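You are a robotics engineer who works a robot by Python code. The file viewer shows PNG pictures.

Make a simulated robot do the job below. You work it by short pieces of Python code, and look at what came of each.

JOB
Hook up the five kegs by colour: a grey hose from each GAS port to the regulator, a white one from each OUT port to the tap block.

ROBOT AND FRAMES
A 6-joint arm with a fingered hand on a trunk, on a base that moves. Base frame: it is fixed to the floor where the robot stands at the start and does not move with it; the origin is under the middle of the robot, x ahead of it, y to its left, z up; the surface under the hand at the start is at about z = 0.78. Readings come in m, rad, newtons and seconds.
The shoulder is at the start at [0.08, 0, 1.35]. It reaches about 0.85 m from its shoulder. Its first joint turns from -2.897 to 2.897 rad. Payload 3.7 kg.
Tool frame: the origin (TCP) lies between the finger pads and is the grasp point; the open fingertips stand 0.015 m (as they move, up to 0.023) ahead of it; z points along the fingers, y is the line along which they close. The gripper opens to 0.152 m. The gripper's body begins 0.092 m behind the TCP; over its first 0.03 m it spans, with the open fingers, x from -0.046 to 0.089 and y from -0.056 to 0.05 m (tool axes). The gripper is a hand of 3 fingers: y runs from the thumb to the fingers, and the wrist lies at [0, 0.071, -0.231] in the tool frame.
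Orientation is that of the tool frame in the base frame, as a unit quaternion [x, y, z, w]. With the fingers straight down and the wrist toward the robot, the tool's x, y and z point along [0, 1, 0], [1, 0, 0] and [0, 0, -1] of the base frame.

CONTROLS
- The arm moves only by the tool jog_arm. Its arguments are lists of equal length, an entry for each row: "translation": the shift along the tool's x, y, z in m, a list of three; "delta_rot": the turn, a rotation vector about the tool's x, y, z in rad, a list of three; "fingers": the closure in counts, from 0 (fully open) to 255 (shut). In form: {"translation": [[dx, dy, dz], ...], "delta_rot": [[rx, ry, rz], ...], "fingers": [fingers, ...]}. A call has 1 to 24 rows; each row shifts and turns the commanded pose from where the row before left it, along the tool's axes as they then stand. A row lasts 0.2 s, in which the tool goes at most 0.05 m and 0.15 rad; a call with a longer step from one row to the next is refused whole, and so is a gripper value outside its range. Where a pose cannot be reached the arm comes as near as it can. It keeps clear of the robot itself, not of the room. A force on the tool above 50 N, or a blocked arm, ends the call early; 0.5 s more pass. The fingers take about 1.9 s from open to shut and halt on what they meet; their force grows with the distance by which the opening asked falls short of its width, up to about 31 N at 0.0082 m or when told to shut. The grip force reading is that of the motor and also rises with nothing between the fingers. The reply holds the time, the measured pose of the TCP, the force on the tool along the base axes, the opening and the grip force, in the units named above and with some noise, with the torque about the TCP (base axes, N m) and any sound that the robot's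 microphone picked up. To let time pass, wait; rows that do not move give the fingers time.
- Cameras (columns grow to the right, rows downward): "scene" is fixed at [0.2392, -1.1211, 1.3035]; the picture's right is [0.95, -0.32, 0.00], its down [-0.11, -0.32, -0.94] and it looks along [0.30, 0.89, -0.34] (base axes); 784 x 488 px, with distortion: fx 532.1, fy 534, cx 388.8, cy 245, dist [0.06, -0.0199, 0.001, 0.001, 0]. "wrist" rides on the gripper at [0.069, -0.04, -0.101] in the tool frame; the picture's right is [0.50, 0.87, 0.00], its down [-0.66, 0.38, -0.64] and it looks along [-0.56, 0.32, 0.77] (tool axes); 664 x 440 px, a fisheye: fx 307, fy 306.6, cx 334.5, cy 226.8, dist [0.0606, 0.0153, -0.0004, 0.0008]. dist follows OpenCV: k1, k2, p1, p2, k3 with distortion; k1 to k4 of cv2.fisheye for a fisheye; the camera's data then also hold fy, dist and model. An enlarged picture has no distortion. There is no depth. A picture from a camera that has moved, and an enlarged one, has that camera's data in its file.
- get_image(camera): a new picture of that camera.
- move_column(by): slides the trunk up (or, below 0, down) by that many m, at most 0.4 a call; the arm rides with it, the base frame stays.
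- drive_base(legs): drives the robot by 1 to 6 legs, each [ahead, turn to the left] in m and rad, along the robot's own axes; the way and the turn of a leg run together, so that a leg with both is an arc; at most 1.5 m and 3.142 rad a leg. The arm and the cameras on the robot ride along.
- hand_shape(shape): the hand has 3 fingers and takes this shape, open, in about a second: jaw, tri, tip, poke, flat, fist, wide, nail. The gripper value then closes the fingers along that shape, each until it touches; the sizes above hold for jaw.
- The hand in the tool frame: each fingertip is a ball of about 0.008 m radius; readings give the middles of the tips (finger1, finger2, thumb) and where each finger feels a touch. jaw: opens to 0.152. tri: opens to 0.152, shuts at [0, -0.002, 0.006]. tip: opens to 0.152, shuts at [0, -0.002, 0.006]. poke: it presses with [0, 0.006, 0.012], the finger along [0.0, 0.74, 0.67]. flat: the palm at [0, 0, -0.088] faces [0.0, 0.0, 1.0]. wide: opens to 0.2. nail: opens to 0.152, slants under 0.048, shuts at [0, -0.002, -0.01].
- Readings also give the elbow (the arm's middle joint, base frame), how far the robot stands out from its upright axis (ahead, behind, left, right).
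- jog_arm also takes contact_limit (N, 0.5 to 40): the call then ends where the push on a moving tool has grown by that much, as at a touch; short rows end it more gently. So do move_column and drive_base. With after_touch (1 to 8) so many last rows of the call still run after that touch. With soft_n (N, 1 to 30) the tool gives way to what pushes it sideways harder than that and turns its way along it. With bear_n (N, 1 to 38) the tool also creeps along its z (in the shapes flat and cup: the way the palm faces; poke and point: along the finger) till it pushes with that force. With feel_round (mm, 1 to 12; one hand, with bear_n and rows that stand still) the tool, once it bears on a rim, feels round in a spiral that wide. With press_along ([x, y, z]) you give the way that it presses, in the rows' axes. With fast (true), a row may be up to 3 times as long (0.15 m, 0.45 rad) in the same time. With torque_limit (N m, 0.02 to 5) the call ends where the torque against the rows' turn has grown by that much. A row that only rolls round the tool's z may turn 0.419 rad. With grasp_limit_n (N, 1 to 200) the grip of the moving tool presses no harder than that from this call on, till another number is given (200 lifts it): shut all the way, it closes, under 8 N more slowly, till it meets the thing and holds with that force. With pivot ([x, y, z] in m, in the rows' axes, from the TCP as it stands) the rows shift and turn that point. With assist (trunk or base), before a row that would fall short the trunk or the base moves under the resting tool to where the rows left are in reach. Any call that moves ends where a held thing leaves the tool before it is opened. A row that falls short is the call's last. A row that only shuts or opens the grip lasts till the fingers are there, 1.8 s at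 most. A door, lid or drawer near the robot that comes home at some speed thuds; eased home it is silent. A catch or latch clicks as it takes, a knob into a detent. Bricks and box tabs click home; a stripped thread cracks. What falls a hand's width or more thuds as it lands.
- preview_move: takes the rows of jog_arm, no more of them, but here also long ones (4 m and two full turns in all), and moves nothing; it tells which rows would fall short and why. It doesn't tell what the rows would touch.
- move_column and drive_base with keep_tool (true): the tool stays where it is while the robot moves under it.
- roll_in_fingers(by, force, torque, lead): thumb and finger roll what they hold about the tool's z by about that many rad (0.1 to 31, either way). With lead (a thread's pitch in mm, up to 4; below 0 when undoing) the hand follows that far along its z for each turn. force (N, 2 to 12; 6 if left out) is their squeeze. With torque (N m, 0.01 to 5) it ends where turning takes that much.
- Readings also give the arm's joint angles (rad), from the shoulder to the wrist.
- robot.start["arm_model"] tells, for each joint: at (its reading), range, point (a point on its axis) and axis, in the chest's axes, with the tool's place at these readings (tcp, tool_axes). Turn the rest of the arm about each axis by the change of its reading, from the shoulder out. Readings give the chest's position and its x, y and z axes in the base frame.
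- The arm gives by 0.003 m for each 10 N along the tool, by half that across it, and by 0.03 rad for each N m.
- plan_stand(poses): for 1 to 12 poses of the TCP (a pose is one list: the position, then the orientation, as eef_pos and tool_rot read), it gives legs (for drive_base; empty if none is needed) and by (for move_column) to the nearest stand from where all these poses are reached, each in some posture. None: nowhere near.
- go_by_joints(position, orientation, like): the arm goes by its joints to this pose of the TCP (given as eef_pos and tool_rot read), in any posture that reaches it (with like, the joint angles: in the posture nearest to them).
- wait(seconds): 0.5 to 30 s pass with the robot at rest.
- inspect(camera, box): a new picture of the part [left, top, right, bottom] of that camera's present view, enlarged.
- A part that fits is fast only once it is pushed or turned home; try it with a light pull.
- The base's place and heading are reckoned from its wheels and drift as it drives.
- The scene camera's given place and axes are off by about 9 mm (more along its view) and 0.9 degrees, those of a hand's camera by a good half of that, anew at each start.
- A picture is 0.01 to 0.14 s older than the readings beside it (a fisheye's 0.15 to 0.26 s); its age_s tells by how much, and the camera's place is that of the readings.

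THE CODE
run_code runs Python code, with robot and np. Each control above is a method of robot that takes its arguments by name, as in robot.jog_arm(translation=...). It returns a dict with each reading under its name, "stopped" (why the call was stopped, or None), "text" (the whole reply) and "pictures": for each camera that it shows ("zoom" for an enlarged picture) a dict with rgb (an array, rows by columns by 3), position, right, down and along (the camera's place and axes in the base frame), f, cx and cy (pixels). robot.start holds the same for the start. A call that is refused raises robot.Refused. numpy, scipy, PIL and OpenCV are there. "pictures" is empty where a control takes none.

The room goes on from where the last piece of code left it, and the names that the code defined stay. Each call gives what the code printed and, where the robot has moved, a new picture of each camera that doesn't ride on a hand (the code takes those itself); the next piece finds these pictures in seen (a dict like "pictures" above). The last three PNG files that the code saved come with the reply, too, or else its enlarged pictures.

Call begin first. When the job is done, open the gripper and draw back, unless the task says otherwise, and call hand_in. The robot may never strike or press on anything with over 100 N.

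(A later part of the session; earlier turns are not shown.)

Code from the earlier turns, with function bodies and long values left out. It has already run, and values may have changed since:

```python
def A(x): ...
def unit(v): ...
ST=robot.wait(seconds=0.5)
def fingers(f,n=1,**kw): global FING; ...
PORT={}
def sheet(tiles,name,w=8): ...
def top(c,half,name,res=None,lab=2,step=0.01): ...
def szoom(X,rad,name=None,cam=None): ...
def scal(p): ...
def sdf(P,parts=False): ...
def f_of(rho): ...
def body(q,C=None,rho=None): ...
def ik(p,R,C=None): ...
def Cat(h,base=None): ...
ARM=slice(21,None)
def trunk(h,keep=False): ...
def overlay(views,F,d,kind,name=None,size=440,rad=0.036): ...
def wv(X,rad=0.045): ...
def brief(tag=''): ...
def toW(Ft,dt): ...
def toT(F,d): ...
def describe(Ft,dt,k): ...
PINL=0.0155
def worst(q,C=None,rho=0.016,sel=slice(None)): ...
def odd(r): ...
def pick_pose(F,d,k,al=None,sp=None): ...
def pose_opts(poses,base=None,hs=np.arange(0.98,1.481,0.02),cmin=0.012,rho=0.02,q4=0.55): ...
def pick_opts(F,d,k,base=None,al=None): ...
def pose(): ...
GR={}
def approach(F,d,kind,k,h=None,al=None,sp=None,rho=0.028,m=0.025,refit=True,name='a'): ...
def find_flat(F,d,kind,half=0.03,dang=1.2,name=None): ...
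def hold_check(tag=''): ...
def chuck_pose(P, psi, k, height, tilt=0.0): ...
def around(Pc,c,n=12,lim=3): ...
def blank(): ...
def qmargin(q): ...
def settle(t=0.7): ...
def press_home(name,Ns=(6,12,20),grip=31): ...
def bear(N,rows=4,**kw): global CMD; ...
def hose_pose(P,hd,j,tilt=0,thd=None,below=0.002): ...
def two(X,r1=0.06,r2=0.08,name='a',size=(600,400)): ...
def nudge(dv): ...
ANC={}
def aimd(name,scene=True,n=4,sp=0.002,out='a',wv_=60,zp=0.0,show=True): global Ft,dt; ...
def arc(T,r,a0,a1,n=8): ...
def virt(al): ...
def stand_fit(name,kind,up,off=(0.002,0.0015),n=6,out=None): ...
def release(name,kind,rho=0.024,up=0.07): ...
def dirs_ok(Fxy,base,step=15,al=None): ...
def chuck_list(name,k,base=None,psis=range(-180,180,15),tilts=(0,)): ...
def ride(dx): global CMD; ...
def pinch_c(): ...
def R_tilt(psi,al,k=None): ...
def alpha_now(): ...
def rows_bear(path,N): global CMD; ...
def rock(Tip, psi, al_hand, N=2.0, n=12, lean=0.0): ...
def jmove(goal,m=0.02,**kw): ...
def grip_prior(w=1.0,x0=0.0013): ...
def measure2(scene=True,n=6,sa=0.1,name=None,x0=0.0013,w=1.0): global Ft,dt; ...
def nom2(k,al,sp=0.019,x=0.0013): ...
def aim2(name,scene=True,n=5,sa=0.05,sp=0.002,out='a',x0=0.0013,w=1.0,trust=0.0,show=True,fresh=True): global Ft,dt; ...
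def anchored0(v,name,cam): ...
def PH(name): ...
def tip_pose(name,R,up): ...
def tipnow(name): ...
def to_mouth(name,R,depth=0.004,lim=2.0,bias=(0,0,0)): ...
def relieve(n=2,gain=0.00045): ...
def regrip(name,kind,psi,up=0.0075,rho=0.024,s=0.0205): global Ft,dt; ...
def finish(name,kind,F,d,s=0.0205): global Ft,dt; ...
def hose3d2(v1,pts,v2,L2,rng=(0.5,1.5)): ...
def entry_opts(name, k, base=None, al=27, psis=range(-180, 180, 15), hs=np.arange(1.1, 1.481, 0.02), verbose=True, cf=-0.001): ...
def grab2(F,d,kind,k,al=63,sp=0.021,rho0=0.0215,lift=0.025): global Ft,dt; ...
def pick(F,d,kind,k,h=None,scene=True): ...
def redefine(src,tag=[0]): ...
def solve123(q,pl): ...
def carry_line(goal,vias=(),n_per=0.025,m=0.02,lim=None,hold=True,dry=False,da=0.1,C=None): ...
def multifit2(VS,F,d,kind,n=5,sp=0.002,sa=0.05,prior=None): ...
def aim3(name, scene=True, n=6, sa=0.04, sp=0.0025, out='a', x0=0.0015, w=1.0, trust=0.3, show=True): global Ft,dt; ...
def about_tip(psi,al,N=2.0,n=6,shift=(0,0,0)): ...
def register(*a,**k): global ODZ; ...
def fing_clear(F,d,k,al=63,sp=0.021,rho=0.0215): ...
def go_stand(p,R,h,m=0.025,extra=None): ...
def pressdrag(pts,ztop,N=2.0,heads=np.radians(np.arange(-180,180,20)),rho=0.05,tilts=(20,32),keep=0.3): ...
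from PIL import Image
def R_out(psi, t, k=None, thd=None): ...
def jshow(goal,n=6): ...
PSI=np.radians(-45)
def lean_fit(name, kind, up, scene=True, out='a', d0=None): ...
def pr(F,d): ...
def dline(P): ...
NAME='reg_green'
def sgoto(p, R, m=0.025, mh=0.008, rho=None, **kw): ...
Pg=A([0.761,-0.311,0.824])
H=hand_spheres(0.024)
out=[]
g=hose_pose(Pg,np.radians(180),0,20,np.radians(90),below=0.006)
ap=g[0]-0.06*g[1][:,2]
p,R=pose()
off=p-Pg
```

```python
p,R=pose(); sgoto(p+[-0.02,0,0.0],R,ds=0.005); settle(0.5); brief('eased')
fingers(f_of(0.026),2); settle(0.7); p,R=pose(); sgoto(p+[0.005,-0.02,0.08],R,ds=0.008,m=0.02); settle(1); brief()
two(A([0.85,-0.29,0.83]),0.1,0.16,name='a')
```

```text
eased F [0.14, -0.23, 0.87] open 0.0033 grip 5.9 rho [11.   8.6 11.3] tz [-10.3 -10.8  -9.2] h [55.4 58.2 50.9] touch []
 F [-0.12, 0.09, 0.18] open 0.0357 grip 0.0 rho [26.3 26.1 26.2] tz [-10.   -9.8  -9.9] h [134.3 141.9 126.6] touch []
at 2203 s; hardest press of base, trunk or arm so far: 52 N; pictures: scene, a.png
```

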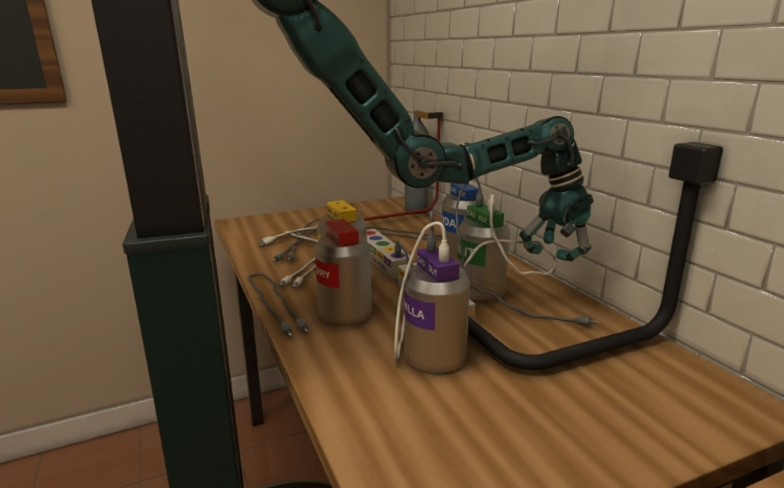

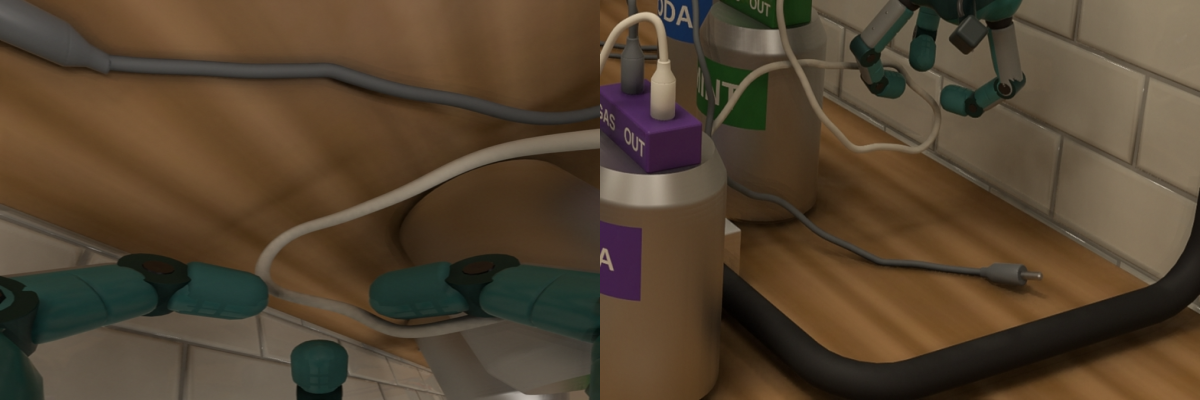

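```python
p,R=pose(); sgoto(p+[0.005,-0.07,0.02],R,ds=0.008,m=0.02); settle(1.5); brief()
two(A([0.85,-0.29,0.83]),0.1,0.16,name='a')
```

```text
F [0.15, -0.14, 0.01] open 0.0357 grip 0.1 rho [26.3 26.1 26.2] tz [-10.   -9.8  -9.9] h [153.6 161.2 145.9] touch []
at 2207 s; hardest press of base, trunk or arm so far: 52 N; pictures: scene, a.png
```

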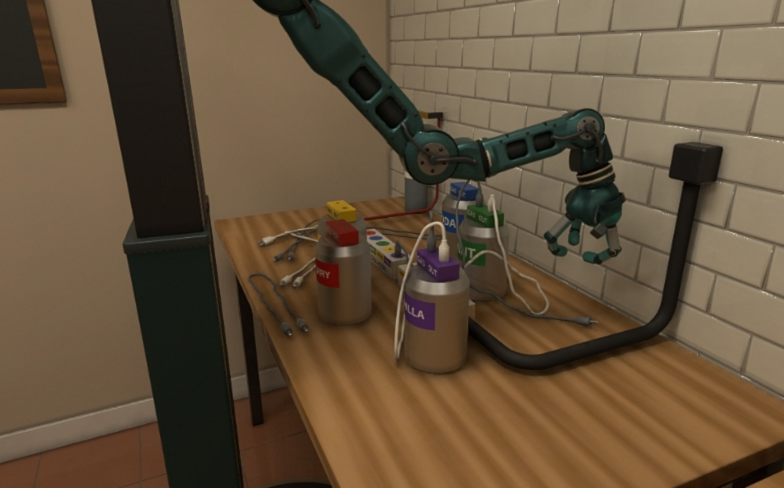

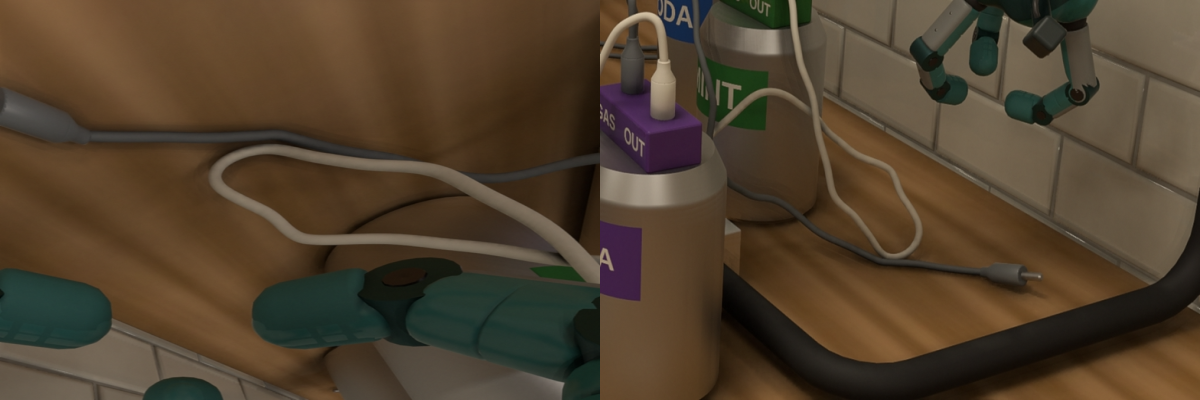

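```python
top((0.88,-0.36,0.788),0.08,'b')
F,d=find_flat(A([0.898,-0.372,0.788]),unit(A([0.55,-0.83,0])),'g',dang=0.6,name='a')
for b in (None,(0.33,-0.249,-0.007)):
  for k in (0,2):
    o=pick_opts(F,d,k,b,63); print(b,k,o, ik(*pick_pose(F,d,k,63,0.021),Cat(max(o)[1],b)).round(2) if o else '')
```

```text
found 0.86 [ 0.9142 -0.367   0.788 ] [ 0.5078 -0.8615  0.    ] [(216, 258, 298)]
None 0 [(0.397, 1.38, 0.31, 0.016), (0.238, 1.4, 0.14, 0.016)] [ 0.16  0.52  0.82  0.42 -0.87  1.58]
None 2 [] 
(0.33, -0.249, -0.007) 0 [(0.386, 1.38, 0.54, 0.014), (0.397, 1.4, 0.42, 0.016), (0.361, 1.42, 0.26, 0.016), (0.141, 1.44, 0.04, 0.016)] [ 0.18  0.42  0.92  0.43 -0.88  1.56]
(0.33, -0.249, -0.007) 2 [] 
at 2207 s; hardest press of base, trunk or arm so far: 52 N; pictures: b.png, a.png
```

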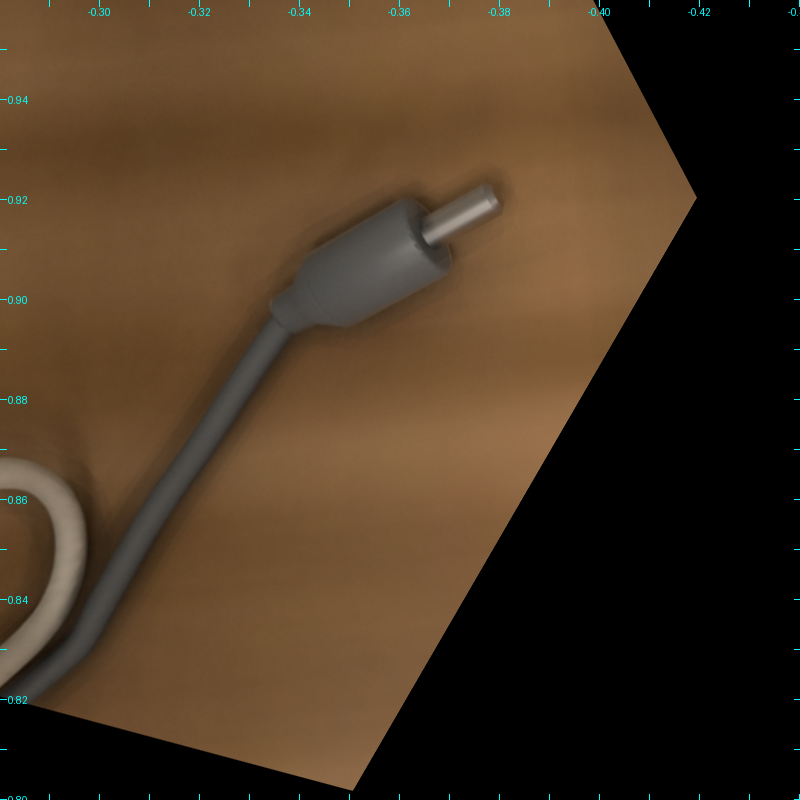

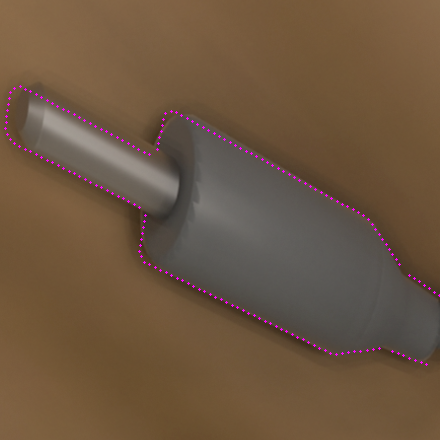

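```python
g=pick_pose(F,d,0,63,0.021); q=ik(*g,Cat(1.38)); P_,r_=body(q,Cat(1.38),0.022); D=sdf(P_,True)-r_[:,None]
idx=np.arange(len(P_))[ARM]; o=sorted([(round(float(D[i].min()),3),int(i),int(D[i].argmin()),P_[i].round(2).tolist(),float(r_[i])) for i in idx])[:5]; print(o)
blank()
```

```text
[(0.015, 25, 1, [0.97, -0.31, 0.9], 0.024), (0.025, 35, 35, [0.62, -0.29, 1.08], 0.052), (0.027, 34, 35, [0.58, -0.29, 1.1], 0.058), (0.048, 26, 1, [0.94, -0.31, 0.9], 0.018), (0.05, 36, 35, [0.67, -0.3, 1.06], 0.048)]
at 2207 s; hardest press of base, trunk or arm so far: 52 N; pictures: a.png
```

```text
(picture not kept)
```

```python
F,d=approach(F,d,'g',0,h=1.38,al=63,sp=0.021,name=None,m=0.012)
ok=grab2(F,d,'g',0); print(ok)
if ok: measure2(sa=0.05,name='a')
else: two(F,0.04,0.05)
```

```text
trunk 1.38 [(0.397, 1.38, 0.31, 0.016)]
plug [ 0.9118 -0.367   0.788 ] [ 0.4849 -0.8746  0.    ] [(43, 57, 198)] moved [-0.0024 -0.0001  0.    ]
STOP: stopped in row 17: the force on the tool changed by as much as was asked; the commanded po
down F [-0.05, 0.02, 0.95] open 0.0275 grip 0.0 rho [22.4 21.8 22.6] tz [-10.2 -10.3  -9.9] h [24.   9.   8.5] touch [None, None, [-5, -26, -3]]
   off along -0.9 lat 0.2 z -2.0
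shut F [0.08, -0.54, 1.45] open 0.0168 grip 3.3 rho [14.7 15.8 15.9] tz [-10.4 -10.8  -9.9] h [21.  10.9 10.2] touch [[8, 5, -5], [-11, 2, -11], [-3, -10, -10]]
lift F [-0.09, -0.15, -0.37] open 0.0147 grip 8.3 rho [13.5 16.1 15.4] tz [-10.1  -9.9 -10. ] h [43.6 33.8 34.1] touch [[6, 7, -3], [-11, 2, -7], [-3, -11, -9]]
True
  fit 178 tip [15.5  7.7  9.6] [0.7175 0.3763 0.5862] [(93, 111, 193), (107, 115, 210)] [[3.2, 0.9]]
  fit 176 tip [15.4  7.7  9.6] [0.7171 0.3771 0.5862] [(92, 110, 192), (106, 116, 210)] [[3.2, 0.9]]
alpha 54.1 side -1.9  sp 16.8  axis offset from pinch (u,v,z) mm [-1.  -0.6  1.3]
at 2231 s; hardest press of base, trunk or arm so far: 52 N; pictures: scene, a.png
```

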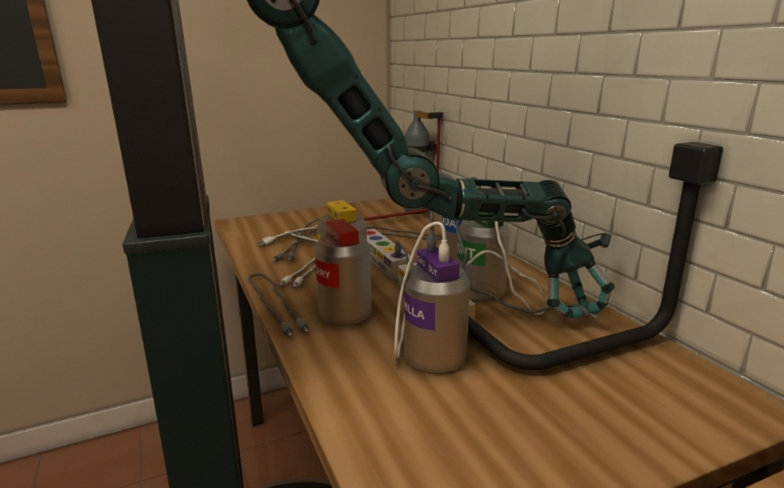

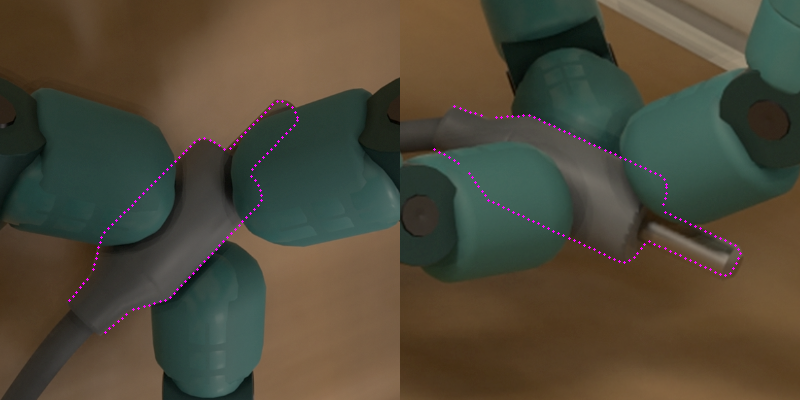

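```python
p,R=pose(); sgoto(p+[-0.02,-0.03,0.05],R,ds=0.02,m=0.012); trunk(1.48); ride(-0.08); hold_check(); print(pose()[0])
for P,ps,t in [((0.74,-0.40,1.04),-60,30),((0.675,-0.31,1.10),-50,40)]:
    g=(A(P),R_out(ps,t)); q=ik(*g); print(q.round(2),round(qmargin(q),2),worst(q,None,0.016))
    sgoto(*g,m=0.03,mh=0.02,ds=0.025); hold_check(); brief()
Image.fromarray(szoom(A([0.72,-0.25,0.93]),0.2)['rgb']).save('a.png')
PSI=np.radians(-30); Rv=R_tilt(PSI,27); entry_opts(NAME,0,psis=[-60,-45,-30,-15])
```

```text
Traceback (most recent call last):
  File "code332", line 1, in <module>
    p,R=pose(); sgoto(p+[-0.02,-0.03,0.05],R,ds=0.02,m=0.012); trunk(1.48); ride(-0.08); hold_check(); print(pose()[0])
                ~~~~~^^^^^^^^^^^^^^^^^^^^^^^^^^^^^^^^^^^^^^^^
  File "code319", line 6, in sgoto
    assert min(ca[1:])>min(m,ca[0]-0.002),('arm',np.round(ca,3)); assert min(ch[1:])>min(mh,ch[0]-0.002),('hand',np.round(ch,3)); assert min(mg[1:])>min(0.0,mg[0]-0.01),('margin',np.round(mg,2))
           ^^^^^^^^^^^^^^^^^^^^^^^^^^^^^^
AssertionError: ('arm', array([0.018, 0.016, 0.014, 0.012, 0.011, 0.009, 0.008, 0.007, 0.006, 0.005, 0.004, 0.004, 0.003]))
at 2231 s; hardest press of base, trunk or arm so far: 52 N; pictures: none, as the robot has not moved
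```

```python
trunk(1.48); ride(-0.08); hold_check(); print(pose()[0])
for P,ps,t in [((0.77,-0.40,1.0),-60,30),((0.675,-0.31,1.10),-50,40)]:
    g=(A(P),R_out(ps,t)); q=ik(*g); print(q.round(2),round(qmargin(q),2),worst(q,None,0.016))
    sgoto(*g,m=0.03,mh=0.02,ds=0.025); hold_check(); brief()
Image.fromarray(szoom(A([0.72,-0.25,0.93]),0.2)['rgb']).save('a.png')
PSI=np.radians(-30); Rv=R_tilt(PSI,27); entry_opts(NAME,0,psis=[-60,-45,-30,-15])
```

```text
ride clearance 0.016018153181638038
None {'hardest press of base, trunk or arm so far': '52 N', 'stops so far': 1} [ 0.2188 -0.2523 -0.0107]
[ 0.8274 -0.3575  0.9123]
[ 0.27  0.29  1.63  0.34 -1.42  1.69] 0.53 (25, 10, 0.0978)
 F [-0.2, 0.6, -1.1] open 0.0142 grip 7.9 rho [13.5 16.5 15.4] tz [-10.1 -11.2 -10. ] h [236.1 226.3 225.3] touch [[6, 6, -3], [-11, 3, -6], [-3, -10, -11]]
[ 0.01  0.03  2.34  0.18 -1.73  1.77] 0.16 (10, 35, 0.0763)
 F [-0.6, 0.1, 0.6] open 0.0141 grip 8.3 rho [13.5 16.5 15.4] tz [-10.1 -11.2 -10. ] h [335.5 322.6 321.7] touch [[6, 6, -4], [-11, 2, -7], [-3, -10, -9]]
   0 (0.453, -60, 1.44, 0.002, 0.007, [-0.56, 0.39, 0.91, 1.04, -0.8, 2.23], (1.36, 1.46))
   0 (0.47, -45, 1.4, 0.002, 0.007, [-0.53, 0.47, 0.93, 1.02, -1.09, 2.16], (1.34, 1.42))
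   0 (0.565, -30, 1.36, 0.002, 0.008, [-0.53, 0.58, 0.89, 1.01, -1.36, 2.07], (1.32, 1.38))
   0 (0.495, -15, 1.32, 0.002, 0.009, [-0.54, 0.72, 0.79, 1.0, -1.58, 1.97], (1.3, 1.34))
at 2239 s; hardest press of base, trunk or arm so far: 52 N; pictures: scene, a.png
```

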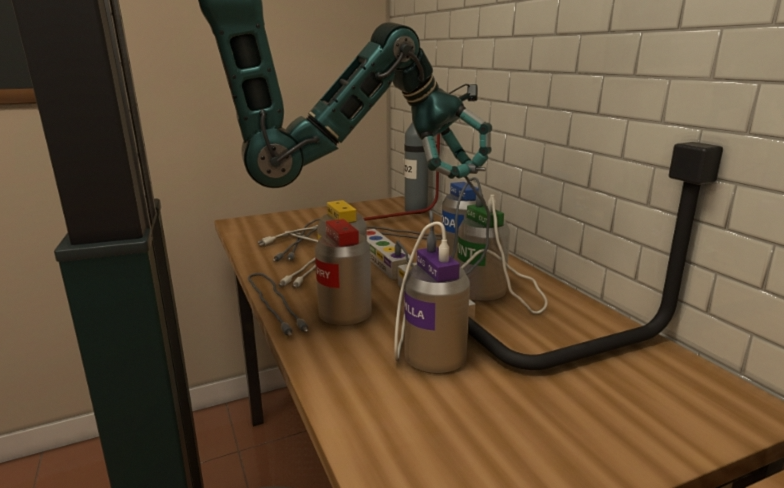

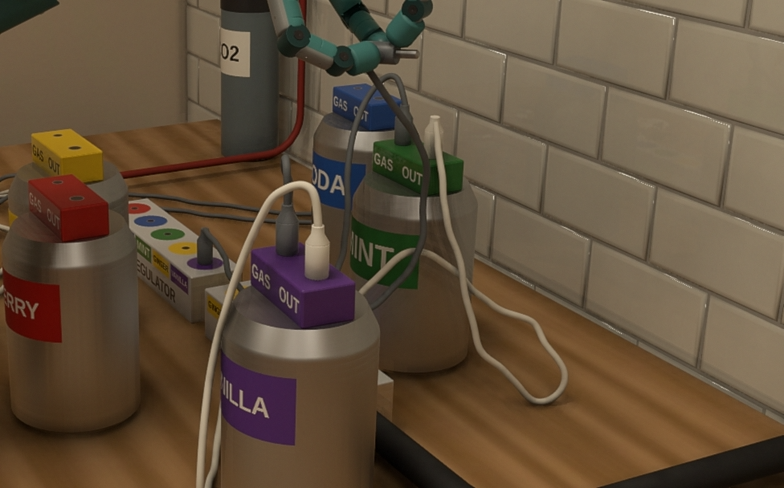

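```python
for P,ps,t in [((0.66,-0.17,1.15),-40,45),((0.67,-0.02,1.13),-30,35),((0.67,0.12,1.08),-30,15)]:
    g=(A(P),R_out(ps,t)); q=ik(*g); print(q.round(2),round(qmargin(q),2),worst(q,None,0.016))
    sgoto(*g,m=0.03,mh=0.02,ds=0.025); hold_check(); brief()
Image.fromarray(szoom(A([0.70,-0.1,0.93]),0.2)['rgb']).save('a.png')
```

```text
[-0.53  0.11  2.43 -0.11 -1.85  1.96] 0.08 (34, 5, 0.1339)
 F [-0.2, -0.5, -1.4] open 0.0141 grip 7.5 rho [13.5 16.4 15.4] tz [-10.1 -10.4 -10. ] h [385.7 370.6 370.5] touch [[6, 7, -3], [-11, 2, -8], [-2, -10, -9]]
[-0.75  0.33  2.1   0.   -1.8   2.12] 0.15 (34, 5, 0.1374)
 F [-0.1, -0.1, 0.3] open 0.0138 grip 7.8 rho [13.5 16.4 15.4] tz [-10.1 -10.4 -10. ] h [368.8 356.6 356.4] touch [[7, 6, -3], [-11, 2, -7], [-2, -10, -9]]
[-0.81  0.58  1.52  0.25 -1.54  2.36] 0.41 (11, 8, 0.1674)
 F [0.5, -0.7, -0.1] open 0.0139 grip 7.4 rho [13.5 16.5 15.4] tz [-10.1 -11.1 -10. ] h [312.1 307.5 306.6] touch [[6, 6, -4], [-11, 2, -7], [-3, -10, -8]]
at 2246 s; hardest press of base, trunk or arm so far: 52 N; pictures: scene, a.png
```

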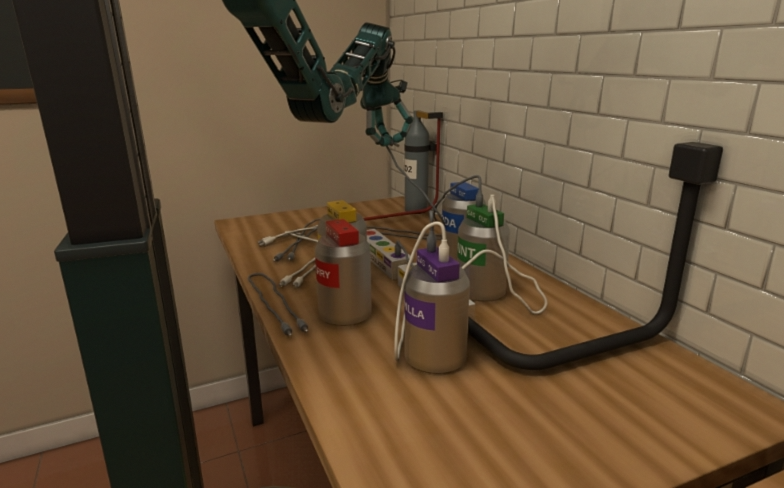

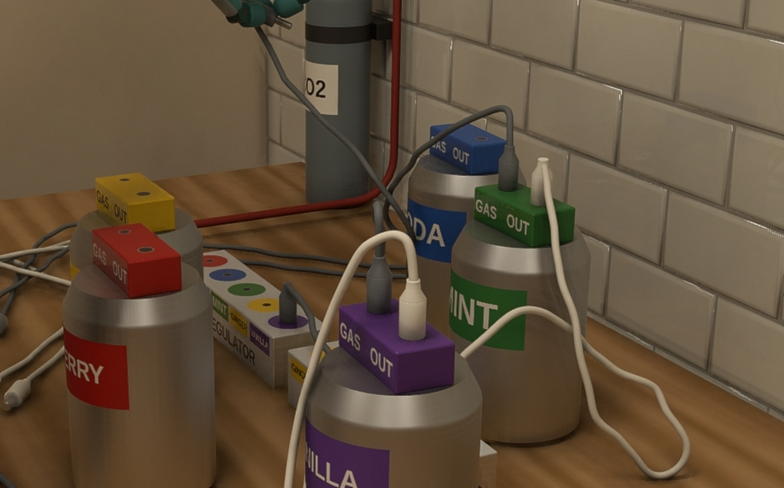

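```python
trunk(1.38)
g=tip_pose(NAME,Rv,0.06); sgoto(*g,m=0.025,mh=0.01,ds=0.02); hold_check()
sgoto(*tip_pose(NAME,Rv,0.014),m=0.02,mh=0.002,ds=0.012); brief('hover')
e=aim3(NAME,x0=0.0015,w=0.8,sa=0.06)
```

```text
hover F [-0.4, 0.6, 0.4] open 0.0136 grip 7.9 rho [13.5 15.8 15.4] tz [-10.1 -10.3 -10. ] h [83.3 93.1 92.8] touch [[6, 5, -3], [-11, 2, -8], [-3, -10, -9]]
alpha 50.1 side 1.5  sp 15.2  axis offset from pinch (u,v,z) mm [-0.9  0.2  1.1]
   [(69, 76, 191), (55, 81, 187)] [[0.1, 0.1]] fresh tri gap 1.4 hole [ 0.5 -0.2 -0.3] tip-hole [-3.2 -0.4 13.8] tilt 23.3
at 2251 s; hardest press of base, trunk or arm so far: 52 N; pictures: scene, a.png
```

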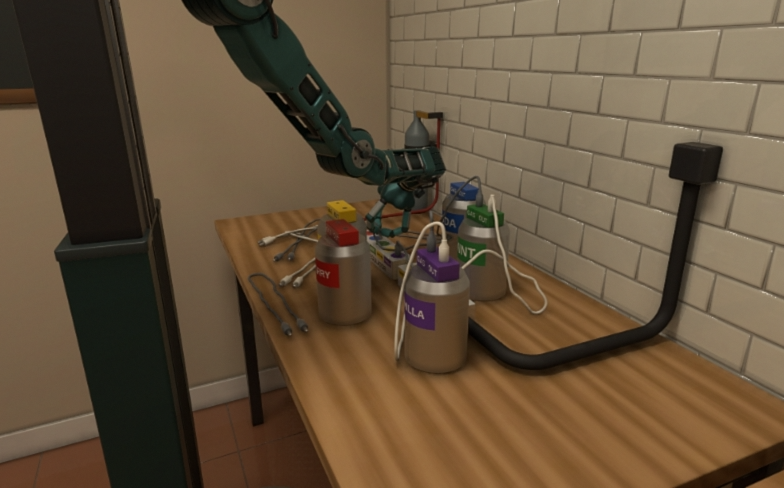

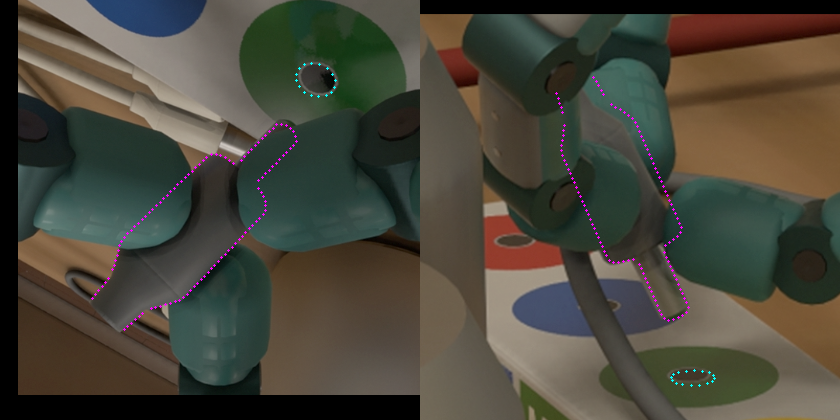

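```python
to_mouth(NAME,Rv)
v,s=two(PORT[NAME]+[0,0,0.012],0.035,0.035)
```

```text
above [-0.2 -0.7  3.6]
STOP: stopped in row 8: the force on the tool changed by as much as was asked; the commanded pos
mouth [-0.5  0.5 -0.8]
 F [-0.1, 0.04, 0.05] open 0.0135 grip 7.5 rho [13.7 15.8 15.4] tz [ -9.9 -10.3 -10. ] h [68.4 78.5 78.2] touch [[7, 4, -3], [-11, 2, -8], [-2, -9, -10]]
at 2255 s; hardest press of base, trunk or arm so far: 52 N; pictures: scene, a.png
```

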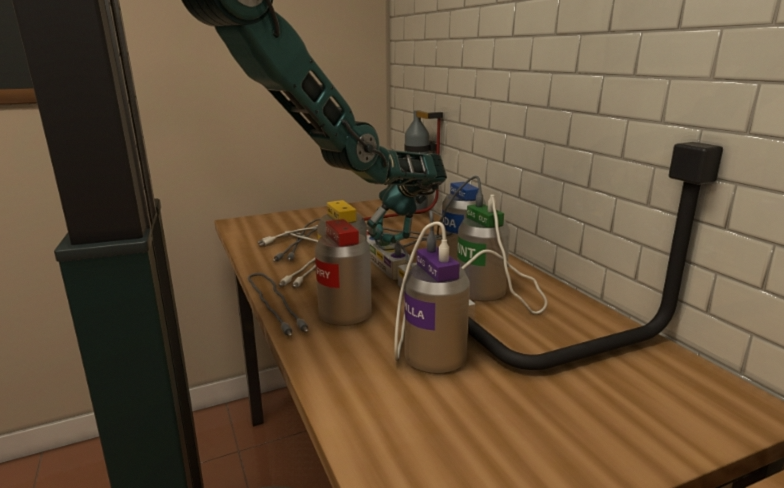

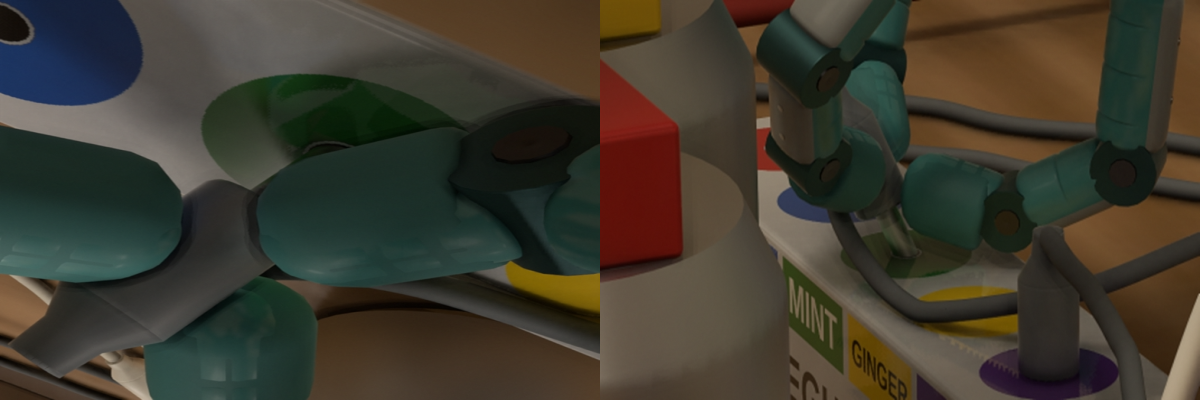

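```python
Ft,dt=nom2(0,60,0.0155,0.0015)
mid=PORT[NAME]+[0,0,0.015]; vs=[wv(mid,0.04),scal(szoom(mid,0.04))]; gp=grip_prior(0.6,0.0015); p,R=pose(); F,d=toW(Ft,dt)
sc,F,d,info,v2,sh=multifit2(vs,F,d,'g',8,0.002,0.08,lambda F,d:gp(R.T@(F-p),R.T@d)); Ft,dt=toT(F,d); describe(Ft,dt,0); print(info,sh,tipnow(NAME).round(1))
sheet(overlay(v2,F,d,'g',size=450),'a.png',2)
```

```text
alpha 52.9 side -0.2  sp 16.1  axis offset from pinch (u,v,z) mm [-0.7  1.4  0.9]
[(70, 73, 194), (68, 86, 186)] [[-0.0011  0.    ]] [ 1.1 -0.7 -0.9]
at 2255 s; hardest press of base, trunk or arm so far: 52 N; pictures: a.png
```

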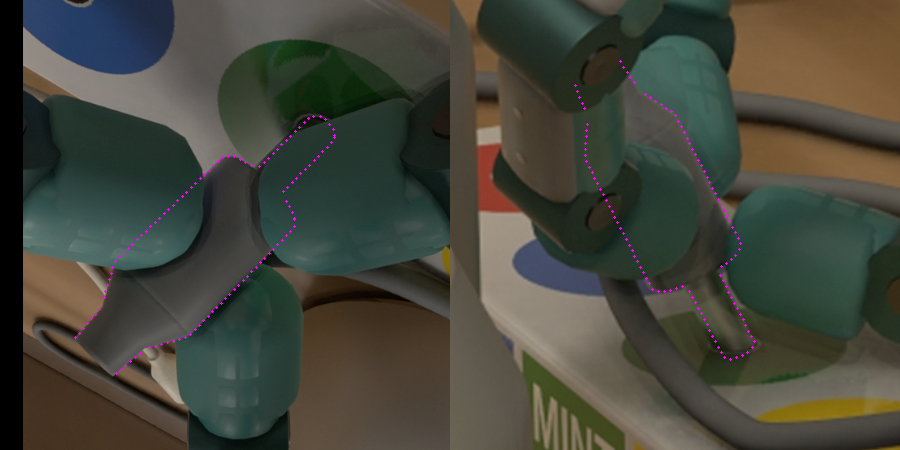

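```python
nudge([-0.0007,0.0004,0]); fingers(255,1,grasp_limit_n=7); bear(2,5); print(tipnow(NAME).round(1)); brief('bear')
v,s=two(PORT[NAME]+[0,0,0.008],0.03,0.022)
```

```text
[ 1.1 -1.8 -3.1]
bear F [0.4, -0.43, 1.21] open 0.0136 grip 4.8 rho [13.1 15.8 15.4] tz [-11.4 -10.3 -10. ] h [67.8 76.3 76. ] touch [[6, 5, -4], [-11, 2, -7], [-3, -10, -10]]
at 2257 s; hardest press of base, trunk or arm so far: 52 N; pictures: scene, a.png
```

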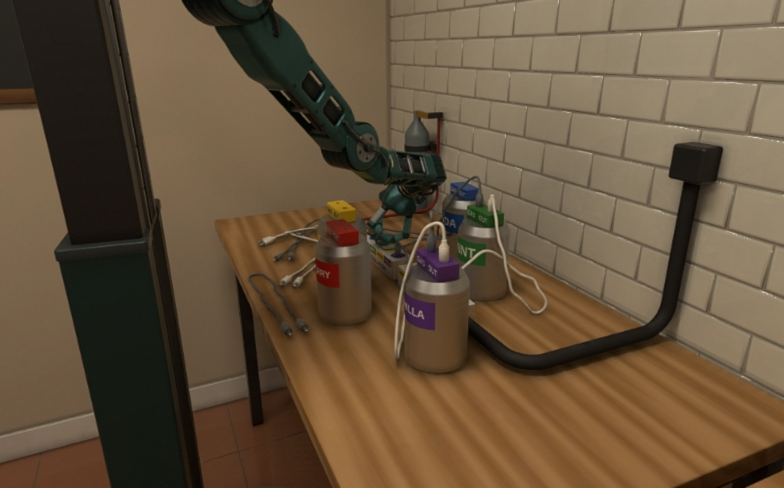

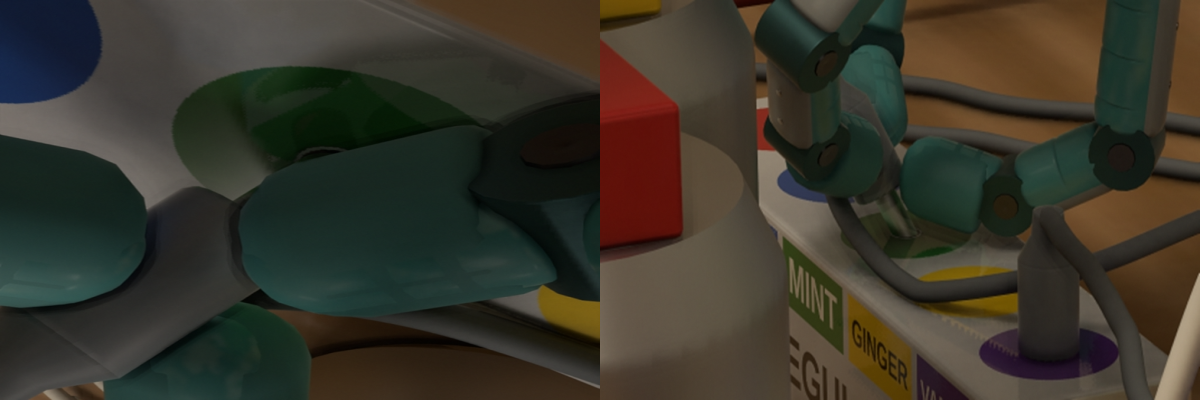

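```python
Tip=PH(NAME)+[0,0,-0.0015]; Ct,s=pinch_c(); print(np.linalg.norm(pose()[0]+pose()[1]@Ct-Tip),s+PINL)
d_,Ct,s=rock(Tip,PSI,23,N=2.5,lean=1.5); Ft,dt=Ct+s*d_,d_; settle(0.5); brief('rocked'); print(tipnow(NAME).round(1))
F,d=lean_fit(NAME,'g',0.012)
```

```text
0.029392148806039558 0.031609744434806776
end q [-0.52  0.62  0.79  0.97 -1.3   1.99] 0.41
None {'hardest press of base, trunk or arm so far': '52 N', 'stops so far': 1}
rocked F [-2.21, 1.36, 3.48] open 0.0119 grip 7.2 rho [ 8.6 15.8 15.4] tz [-12.9 -10.3 -10. ] h [73.3 77.4 77.1] touch [[0, 3, -5], [-12, 3, -5], [-4, -11, -7]]
[-1.9 -0.  -5.3]
lean fit: face [-0.9  0.6 13.5] d [ 0.053 -0.066 -0.996] tilt 4.8 depth 1.9 [(35, 53, 176), (31, 65, 181)]
at 2261 s; hardest press of base, trunk or arm so far: 52 N; pictures: scene, a.png
```

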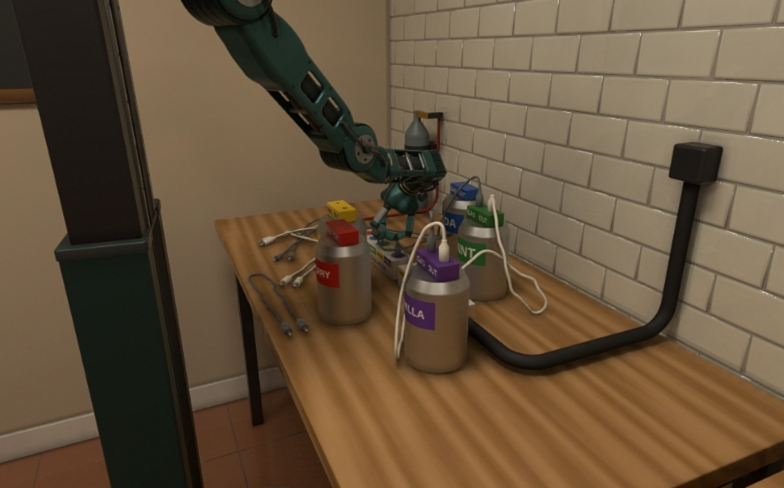

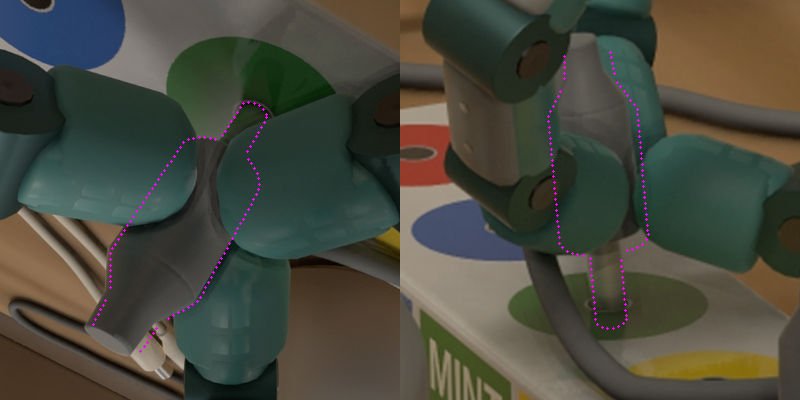

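```python
Ft,dt=toT(F,d); describe(Ft,dt,0); fingers(255,1,grasp_limit_n=11)
about_tip(PSI,29,N=3); print(tipnow(NAME).round(1)); brief('turned')
for N in (5,7):
    bear(N,5); print(N,tipnow(NAME).round(1)); brief()
F,d=lean_fit(NAME,'g',0.009)
```

```text
alpha 27.5 side 2.0  sp 13.4  axis offset from pinch (u,v,z) mm [-0.6 -0.2  0.3]
[ 1.1  1.1 -3.9]
turned F [-1.67, 0.96, 2.65] open 0.0101 grip 10.6 rho [ 6.3 15.8 15.1] tz [-13.4  -9.4  -8.7] h [71.1 74.4 73.6] touch [[-1, 0, -7], [-12, 3, -4], [-4, -10, -5]]
5 [ 1.6  0.3 -4.7]
 F [-2.14, 0.16, 3.97] open 0.0102 grip 10.9 rho [ 6.3 15.8 15.1] tz [-13.4  -9.4  -8.7] h [70.3 73.6 72.8] touch [[1, 0, -6], [-12, 3, -4], [-4, -10, -6]]
7 [ 0.2  1.3 -8.6]
 F [-1.97, 0.33, 3.63] open 0.0102 grip 10.7 rho [ 6.3 15.8 15.1] tz [-13.4  -9.4  -8.7] h [66.4 69.7 68.9] touch [[0, 0, -6], [-12, 3, -4], [-4, -10, -6]]
lean fit: face [-0.1 -0.   6.9] d [ 0.008 -0.04  -0.999] tilt 2.4 depth 8.6 [(74, 79, 178), (42, 65, 181)]
at 2266 s; hardest press of base, trunk or arm so far: 52 N; pictures: scene, a.png
```

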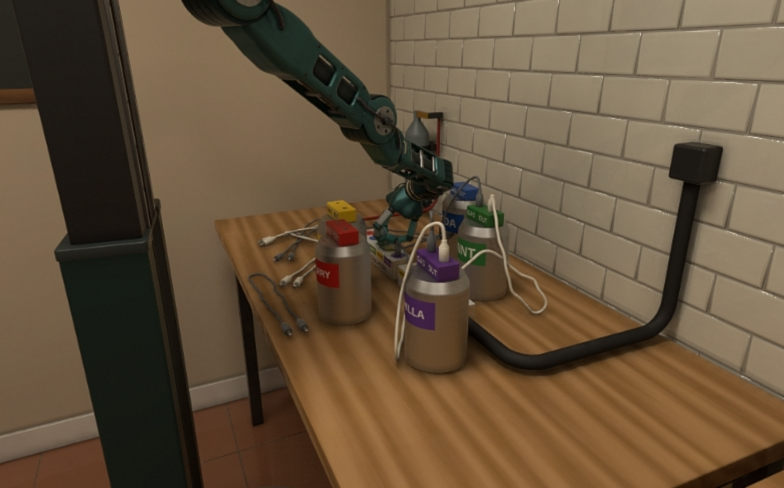

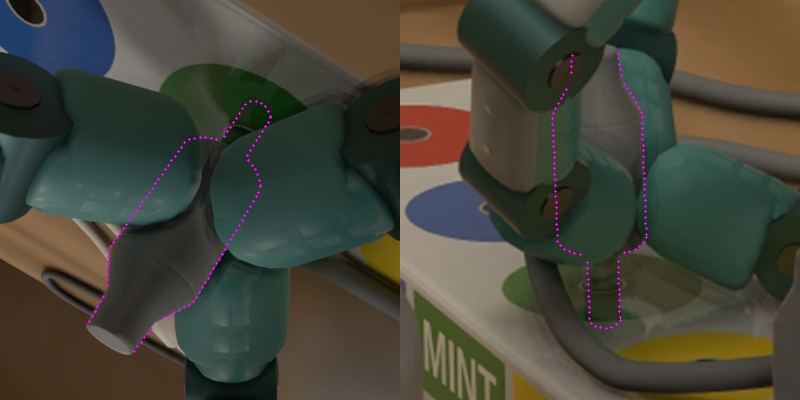

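```python
def regrip(name,kind,psi,up=0.0075,rho=0.024,s=0.0205):
    bear(1.5,3); fingers(f_of(0.0195),2,grasp_limit_n=5); nudge([0,0,0.0035]); fingers(f_of(rho),1); settle(0.5); brief('open')
    Pa=PH(name); c=chuck_pose(Pa,psi,GR['k'],up+s); print('chuck pose',worst(ik(*c),None,rho),round(qmargin(ik(*c)),2))
    r=around(Pa+[0,0,up+s],c,8,3); settle(0.6); brief('upright')
    return two(PORT[name]+[0,0,0.02],0.04,0.045)
Ft,dt=toT(F,d); bear(6,3); print(tipnow(NAME).round(1)); brief()
up=float(np.clip(PINL+tipnow(NAME)[2]/1000,0.004,0.008)); print(up)
regrip(NAME,'g',PSI,up)
F,d=stand_fit(NAME,'g',up,ANC[NAME,'w'][:2],out='b')
```

```text
[-0.  -1.9 -8.8]
 F [-1.54, 1.15, 4.42] open 0.0102 grip 10.8 rho [ 6.3 15.8 15.1] tz [-13.4  -9.4  -8.7] h [66.3 69.4 68.7] touch [[0, 0, -6], [-12, 3, -4], [-5, -10, -6]]
0.006699116594774112
open F [1.11, 0.01, 0.14] open 0.0327 grip 0.1 rho [23.7 24.7 24.2] tz [-9.3 -9.9 -9.4] h [58.9 76.6 76.1] touch []
chuck pose (0, 3, 0.0189) 0.58
upright F [1.05, 0.01, 0.72] open 0.0323 grip 0.0 rho [23.7 24.5 24.2] tz [-9.3 -9.7 -9.4] h [74.7 75.3 75.2] touch []
  fit 115 tip [635.2  97.2 822. ] [ 0.0833 -0.0786 -0.9934] [(115, 132, 141)] []
  fit 112 tip [635.2  97.2 822. ] [ 0.0832 -0.0786 -0.9934] [(112, 131, 141)] []
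standing [-1.5  0.7  6.7] [ 0.083 -0.079 -0.993]
at 2275 s; hardest press of base, trunk or arm so far: 52 N; pictures: scene, a.png, b.png
```

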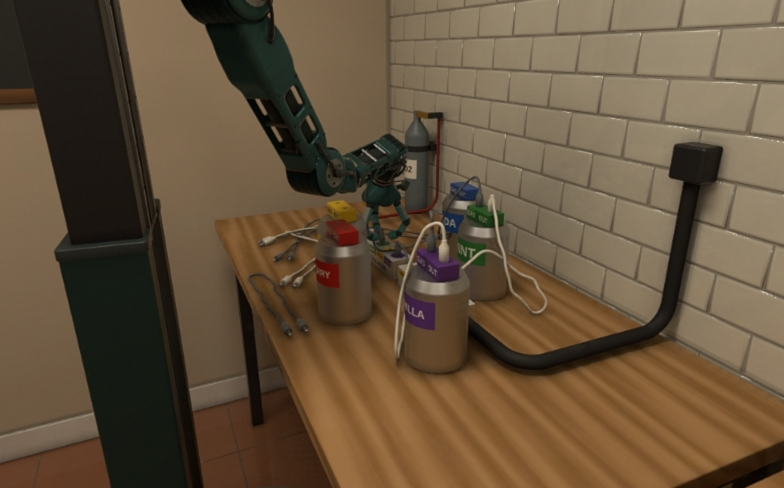

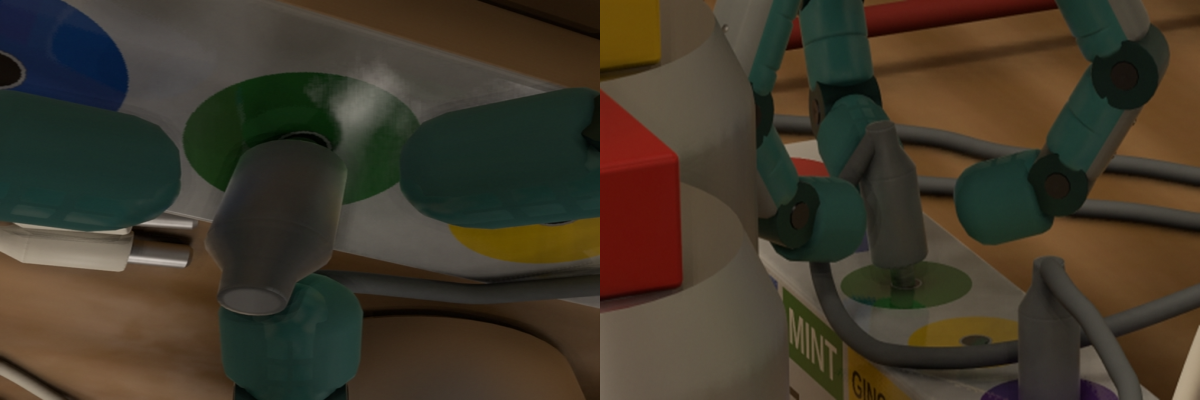

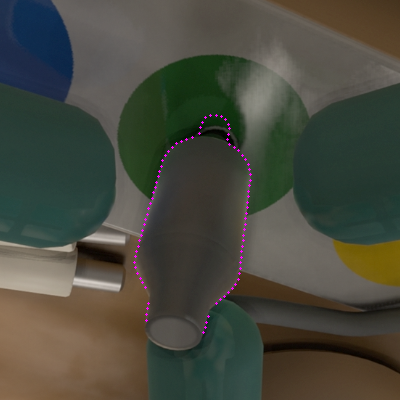

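```python
sn=finish(NAME,'g',F,d)
if sn: release(NAME,'g')
else: two(PORT[NAME]+[0,0,0.02],0.04,0.045)
```

```text
chuck F [-1.49, -1.8, -0.27] open 0.0126 grip 4.3 rho [14.6 10.1 15.7] tz [ -9.5  -9.3 -11.2] h [77.1 77.  79. ] touch [[8, 4, -10], [-2, 3, -8], [2, -10, -11]]
chuck F [-1.48, -2.53, -0.23] open 0.0103 grip 14.3 rho [14.7 10.1 14.9] tz [ -9.9  -9.3 -10.1] h [77.9 77.4 78.3] touch [[8, 4, -6], [-3, 3, -5], [3, -10, -9]]
6N tip xy [-0.3  0.5] depth 8.7 tilt 0.3 F [-3.15, -4.54, 5.33] grip 31.2 0.0091 []
    {'hardest press of base, trunk or arm so far': '52 N', 'stops so far': 1} None
12N tip xy [-0.7  0.1] depth 8.8 tilt 0.6 F [-3.88, -5.4, 10.79] grip 31.0 0.0092 []
    {'hardest press of base, trunk or arm so far': '52 N', 'stops so far': 1} None
20N tip xy [-0.4  0.4] depth 12.2 tilt 0.7 F [-5.36, -6.9, 18.32] grip 31.1 0.0095 []
    {'hardest press of base, trunk or arm so far': '52 N', 'stops so far': 1} None
pressed F [-5.36, -6.9, 18.32] open 0.0095 grip 31.1 rho [15.5 10.1 14.9] tz [-10.4  -9.3 -10.1] h [75.  73.9 75. ] touch [[8, 4, -4], [-3, 4, -2], [3, -10, -6]]
eased tip xy [-0.7  0. ] depth 11.7 tilt 0.2 F [-4.04, -4.49, 7.03] grip 30.9 0.009 []
no snap
at 2286 s; hardest press of base, trunk or arm so far: 52 N; pictures: scene, a.png
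```

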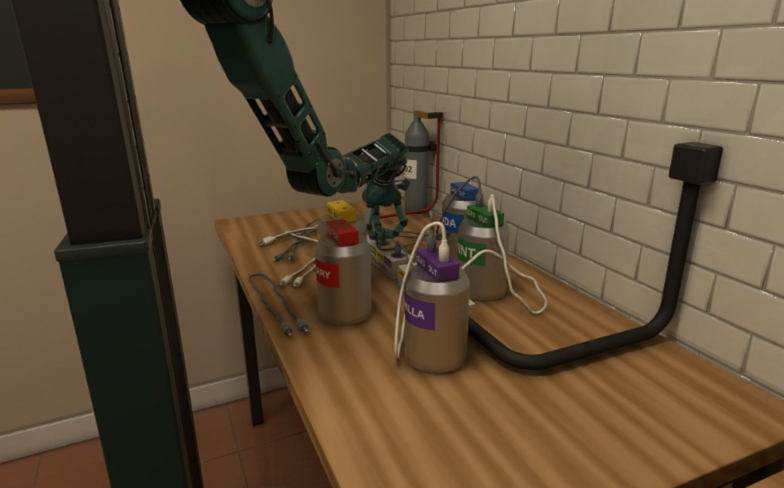

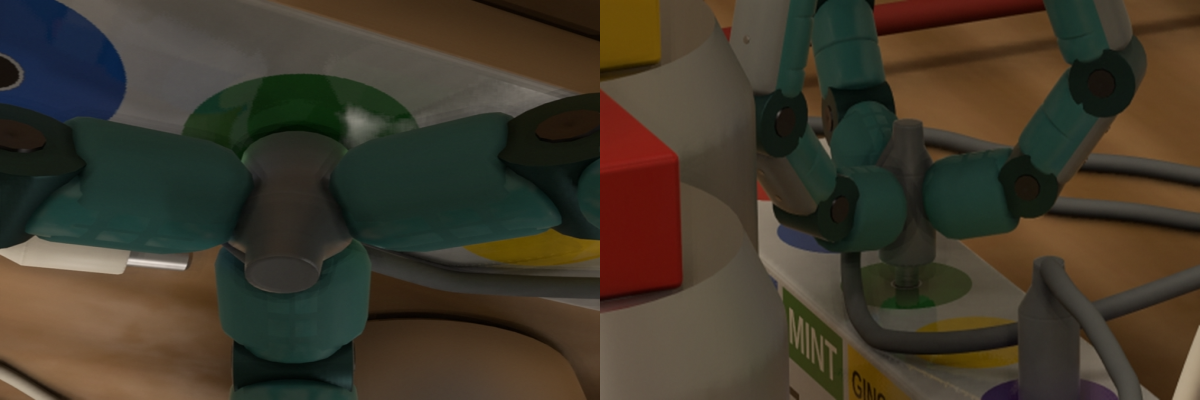

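```python
_odd=odd
def odd(r): return {k:v for k,v in _odd(r).items() if 'so far' not in k}
bear(1.5,3)
for i in range(4):
    f=A(ST['mean force'])[:2]; print(f)
    if np.linalg.norm(f)<1.2: break
    nudge([*np.clip(f*0.00035,-0.0015,0.0015),0]); settle(0.5)
brief('relieved')
sn=press_home(NAME,Ns=(8,14,21)); print(sn)
if sn: release(NAME,'g')
else: two(PORT[NAME]+[0,0,0.02],0.04,0.045)
```

```text
[-3.15 -2.49]
[-1.91 -2.12]
[-2.31 -2.04]
[-1.65 -1.85]
relieved F [-2.0, -1.92, 2.83] open 0.009 grip 31.2 rho [14.4 10.1 14.9] tz [ -9.4  -9.3 -10.1] h [75.5 75.5 76.5] touch [[8, 4, -4], [-3, 3, -2], [3, -11, -6]]
8N tip xy [-0.5 -1.4] depth 10.8 tilt 0.5 F [-2.03, -2.71, 7.01] grip 31.1 0.0091 []
14N tip xy [-0.5 -1.3] depth 11.1 tilt 0.6 F [-3.19, -3.78, 12.54] grip 31.7 0.0088 []
21N tip xy [0.5 0.1] depth 16.6 tilt 0.6 F [-4.57, -5.58, 18.42] grip 31.3 0.0096 []
pressed F [-4.57, -5.58, 18.42] open 0.0096 grip 31.3 rho [15.4 10.1 15.4] tz [-10.7  -9.3 -11.1] h [70.9 69.5 71.6] touch [[8, 4, -4], [-3, 3, -4], [2, -9, -5]]
eased tip xy [ 0.2 -0. ] depth 16.9 tilt 0.3 F [-2.15, -2.02, 3.44] grip 28.0 0.0085 ['heard: snap']
True
open F [2.13, -0.51, 2.31] open 0.0332 grip 0.0 rho [24.6 24.4 24. ] tz [ -9.6 -10.3  -9.9] h [69.4 70.4 70. ] touch []
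up F [-0.1, 0.0, 0.0] open 0.0327 grip 0.0 rho [24.6 25.4 24. ] tz [-9.6 -8.8 -9.9] h [138.6 138.  139.2] touch []
at 2303 s; hardest press of base, trunk or arm so far: 52 N; pictures: scene, 3217_zoom.png
```

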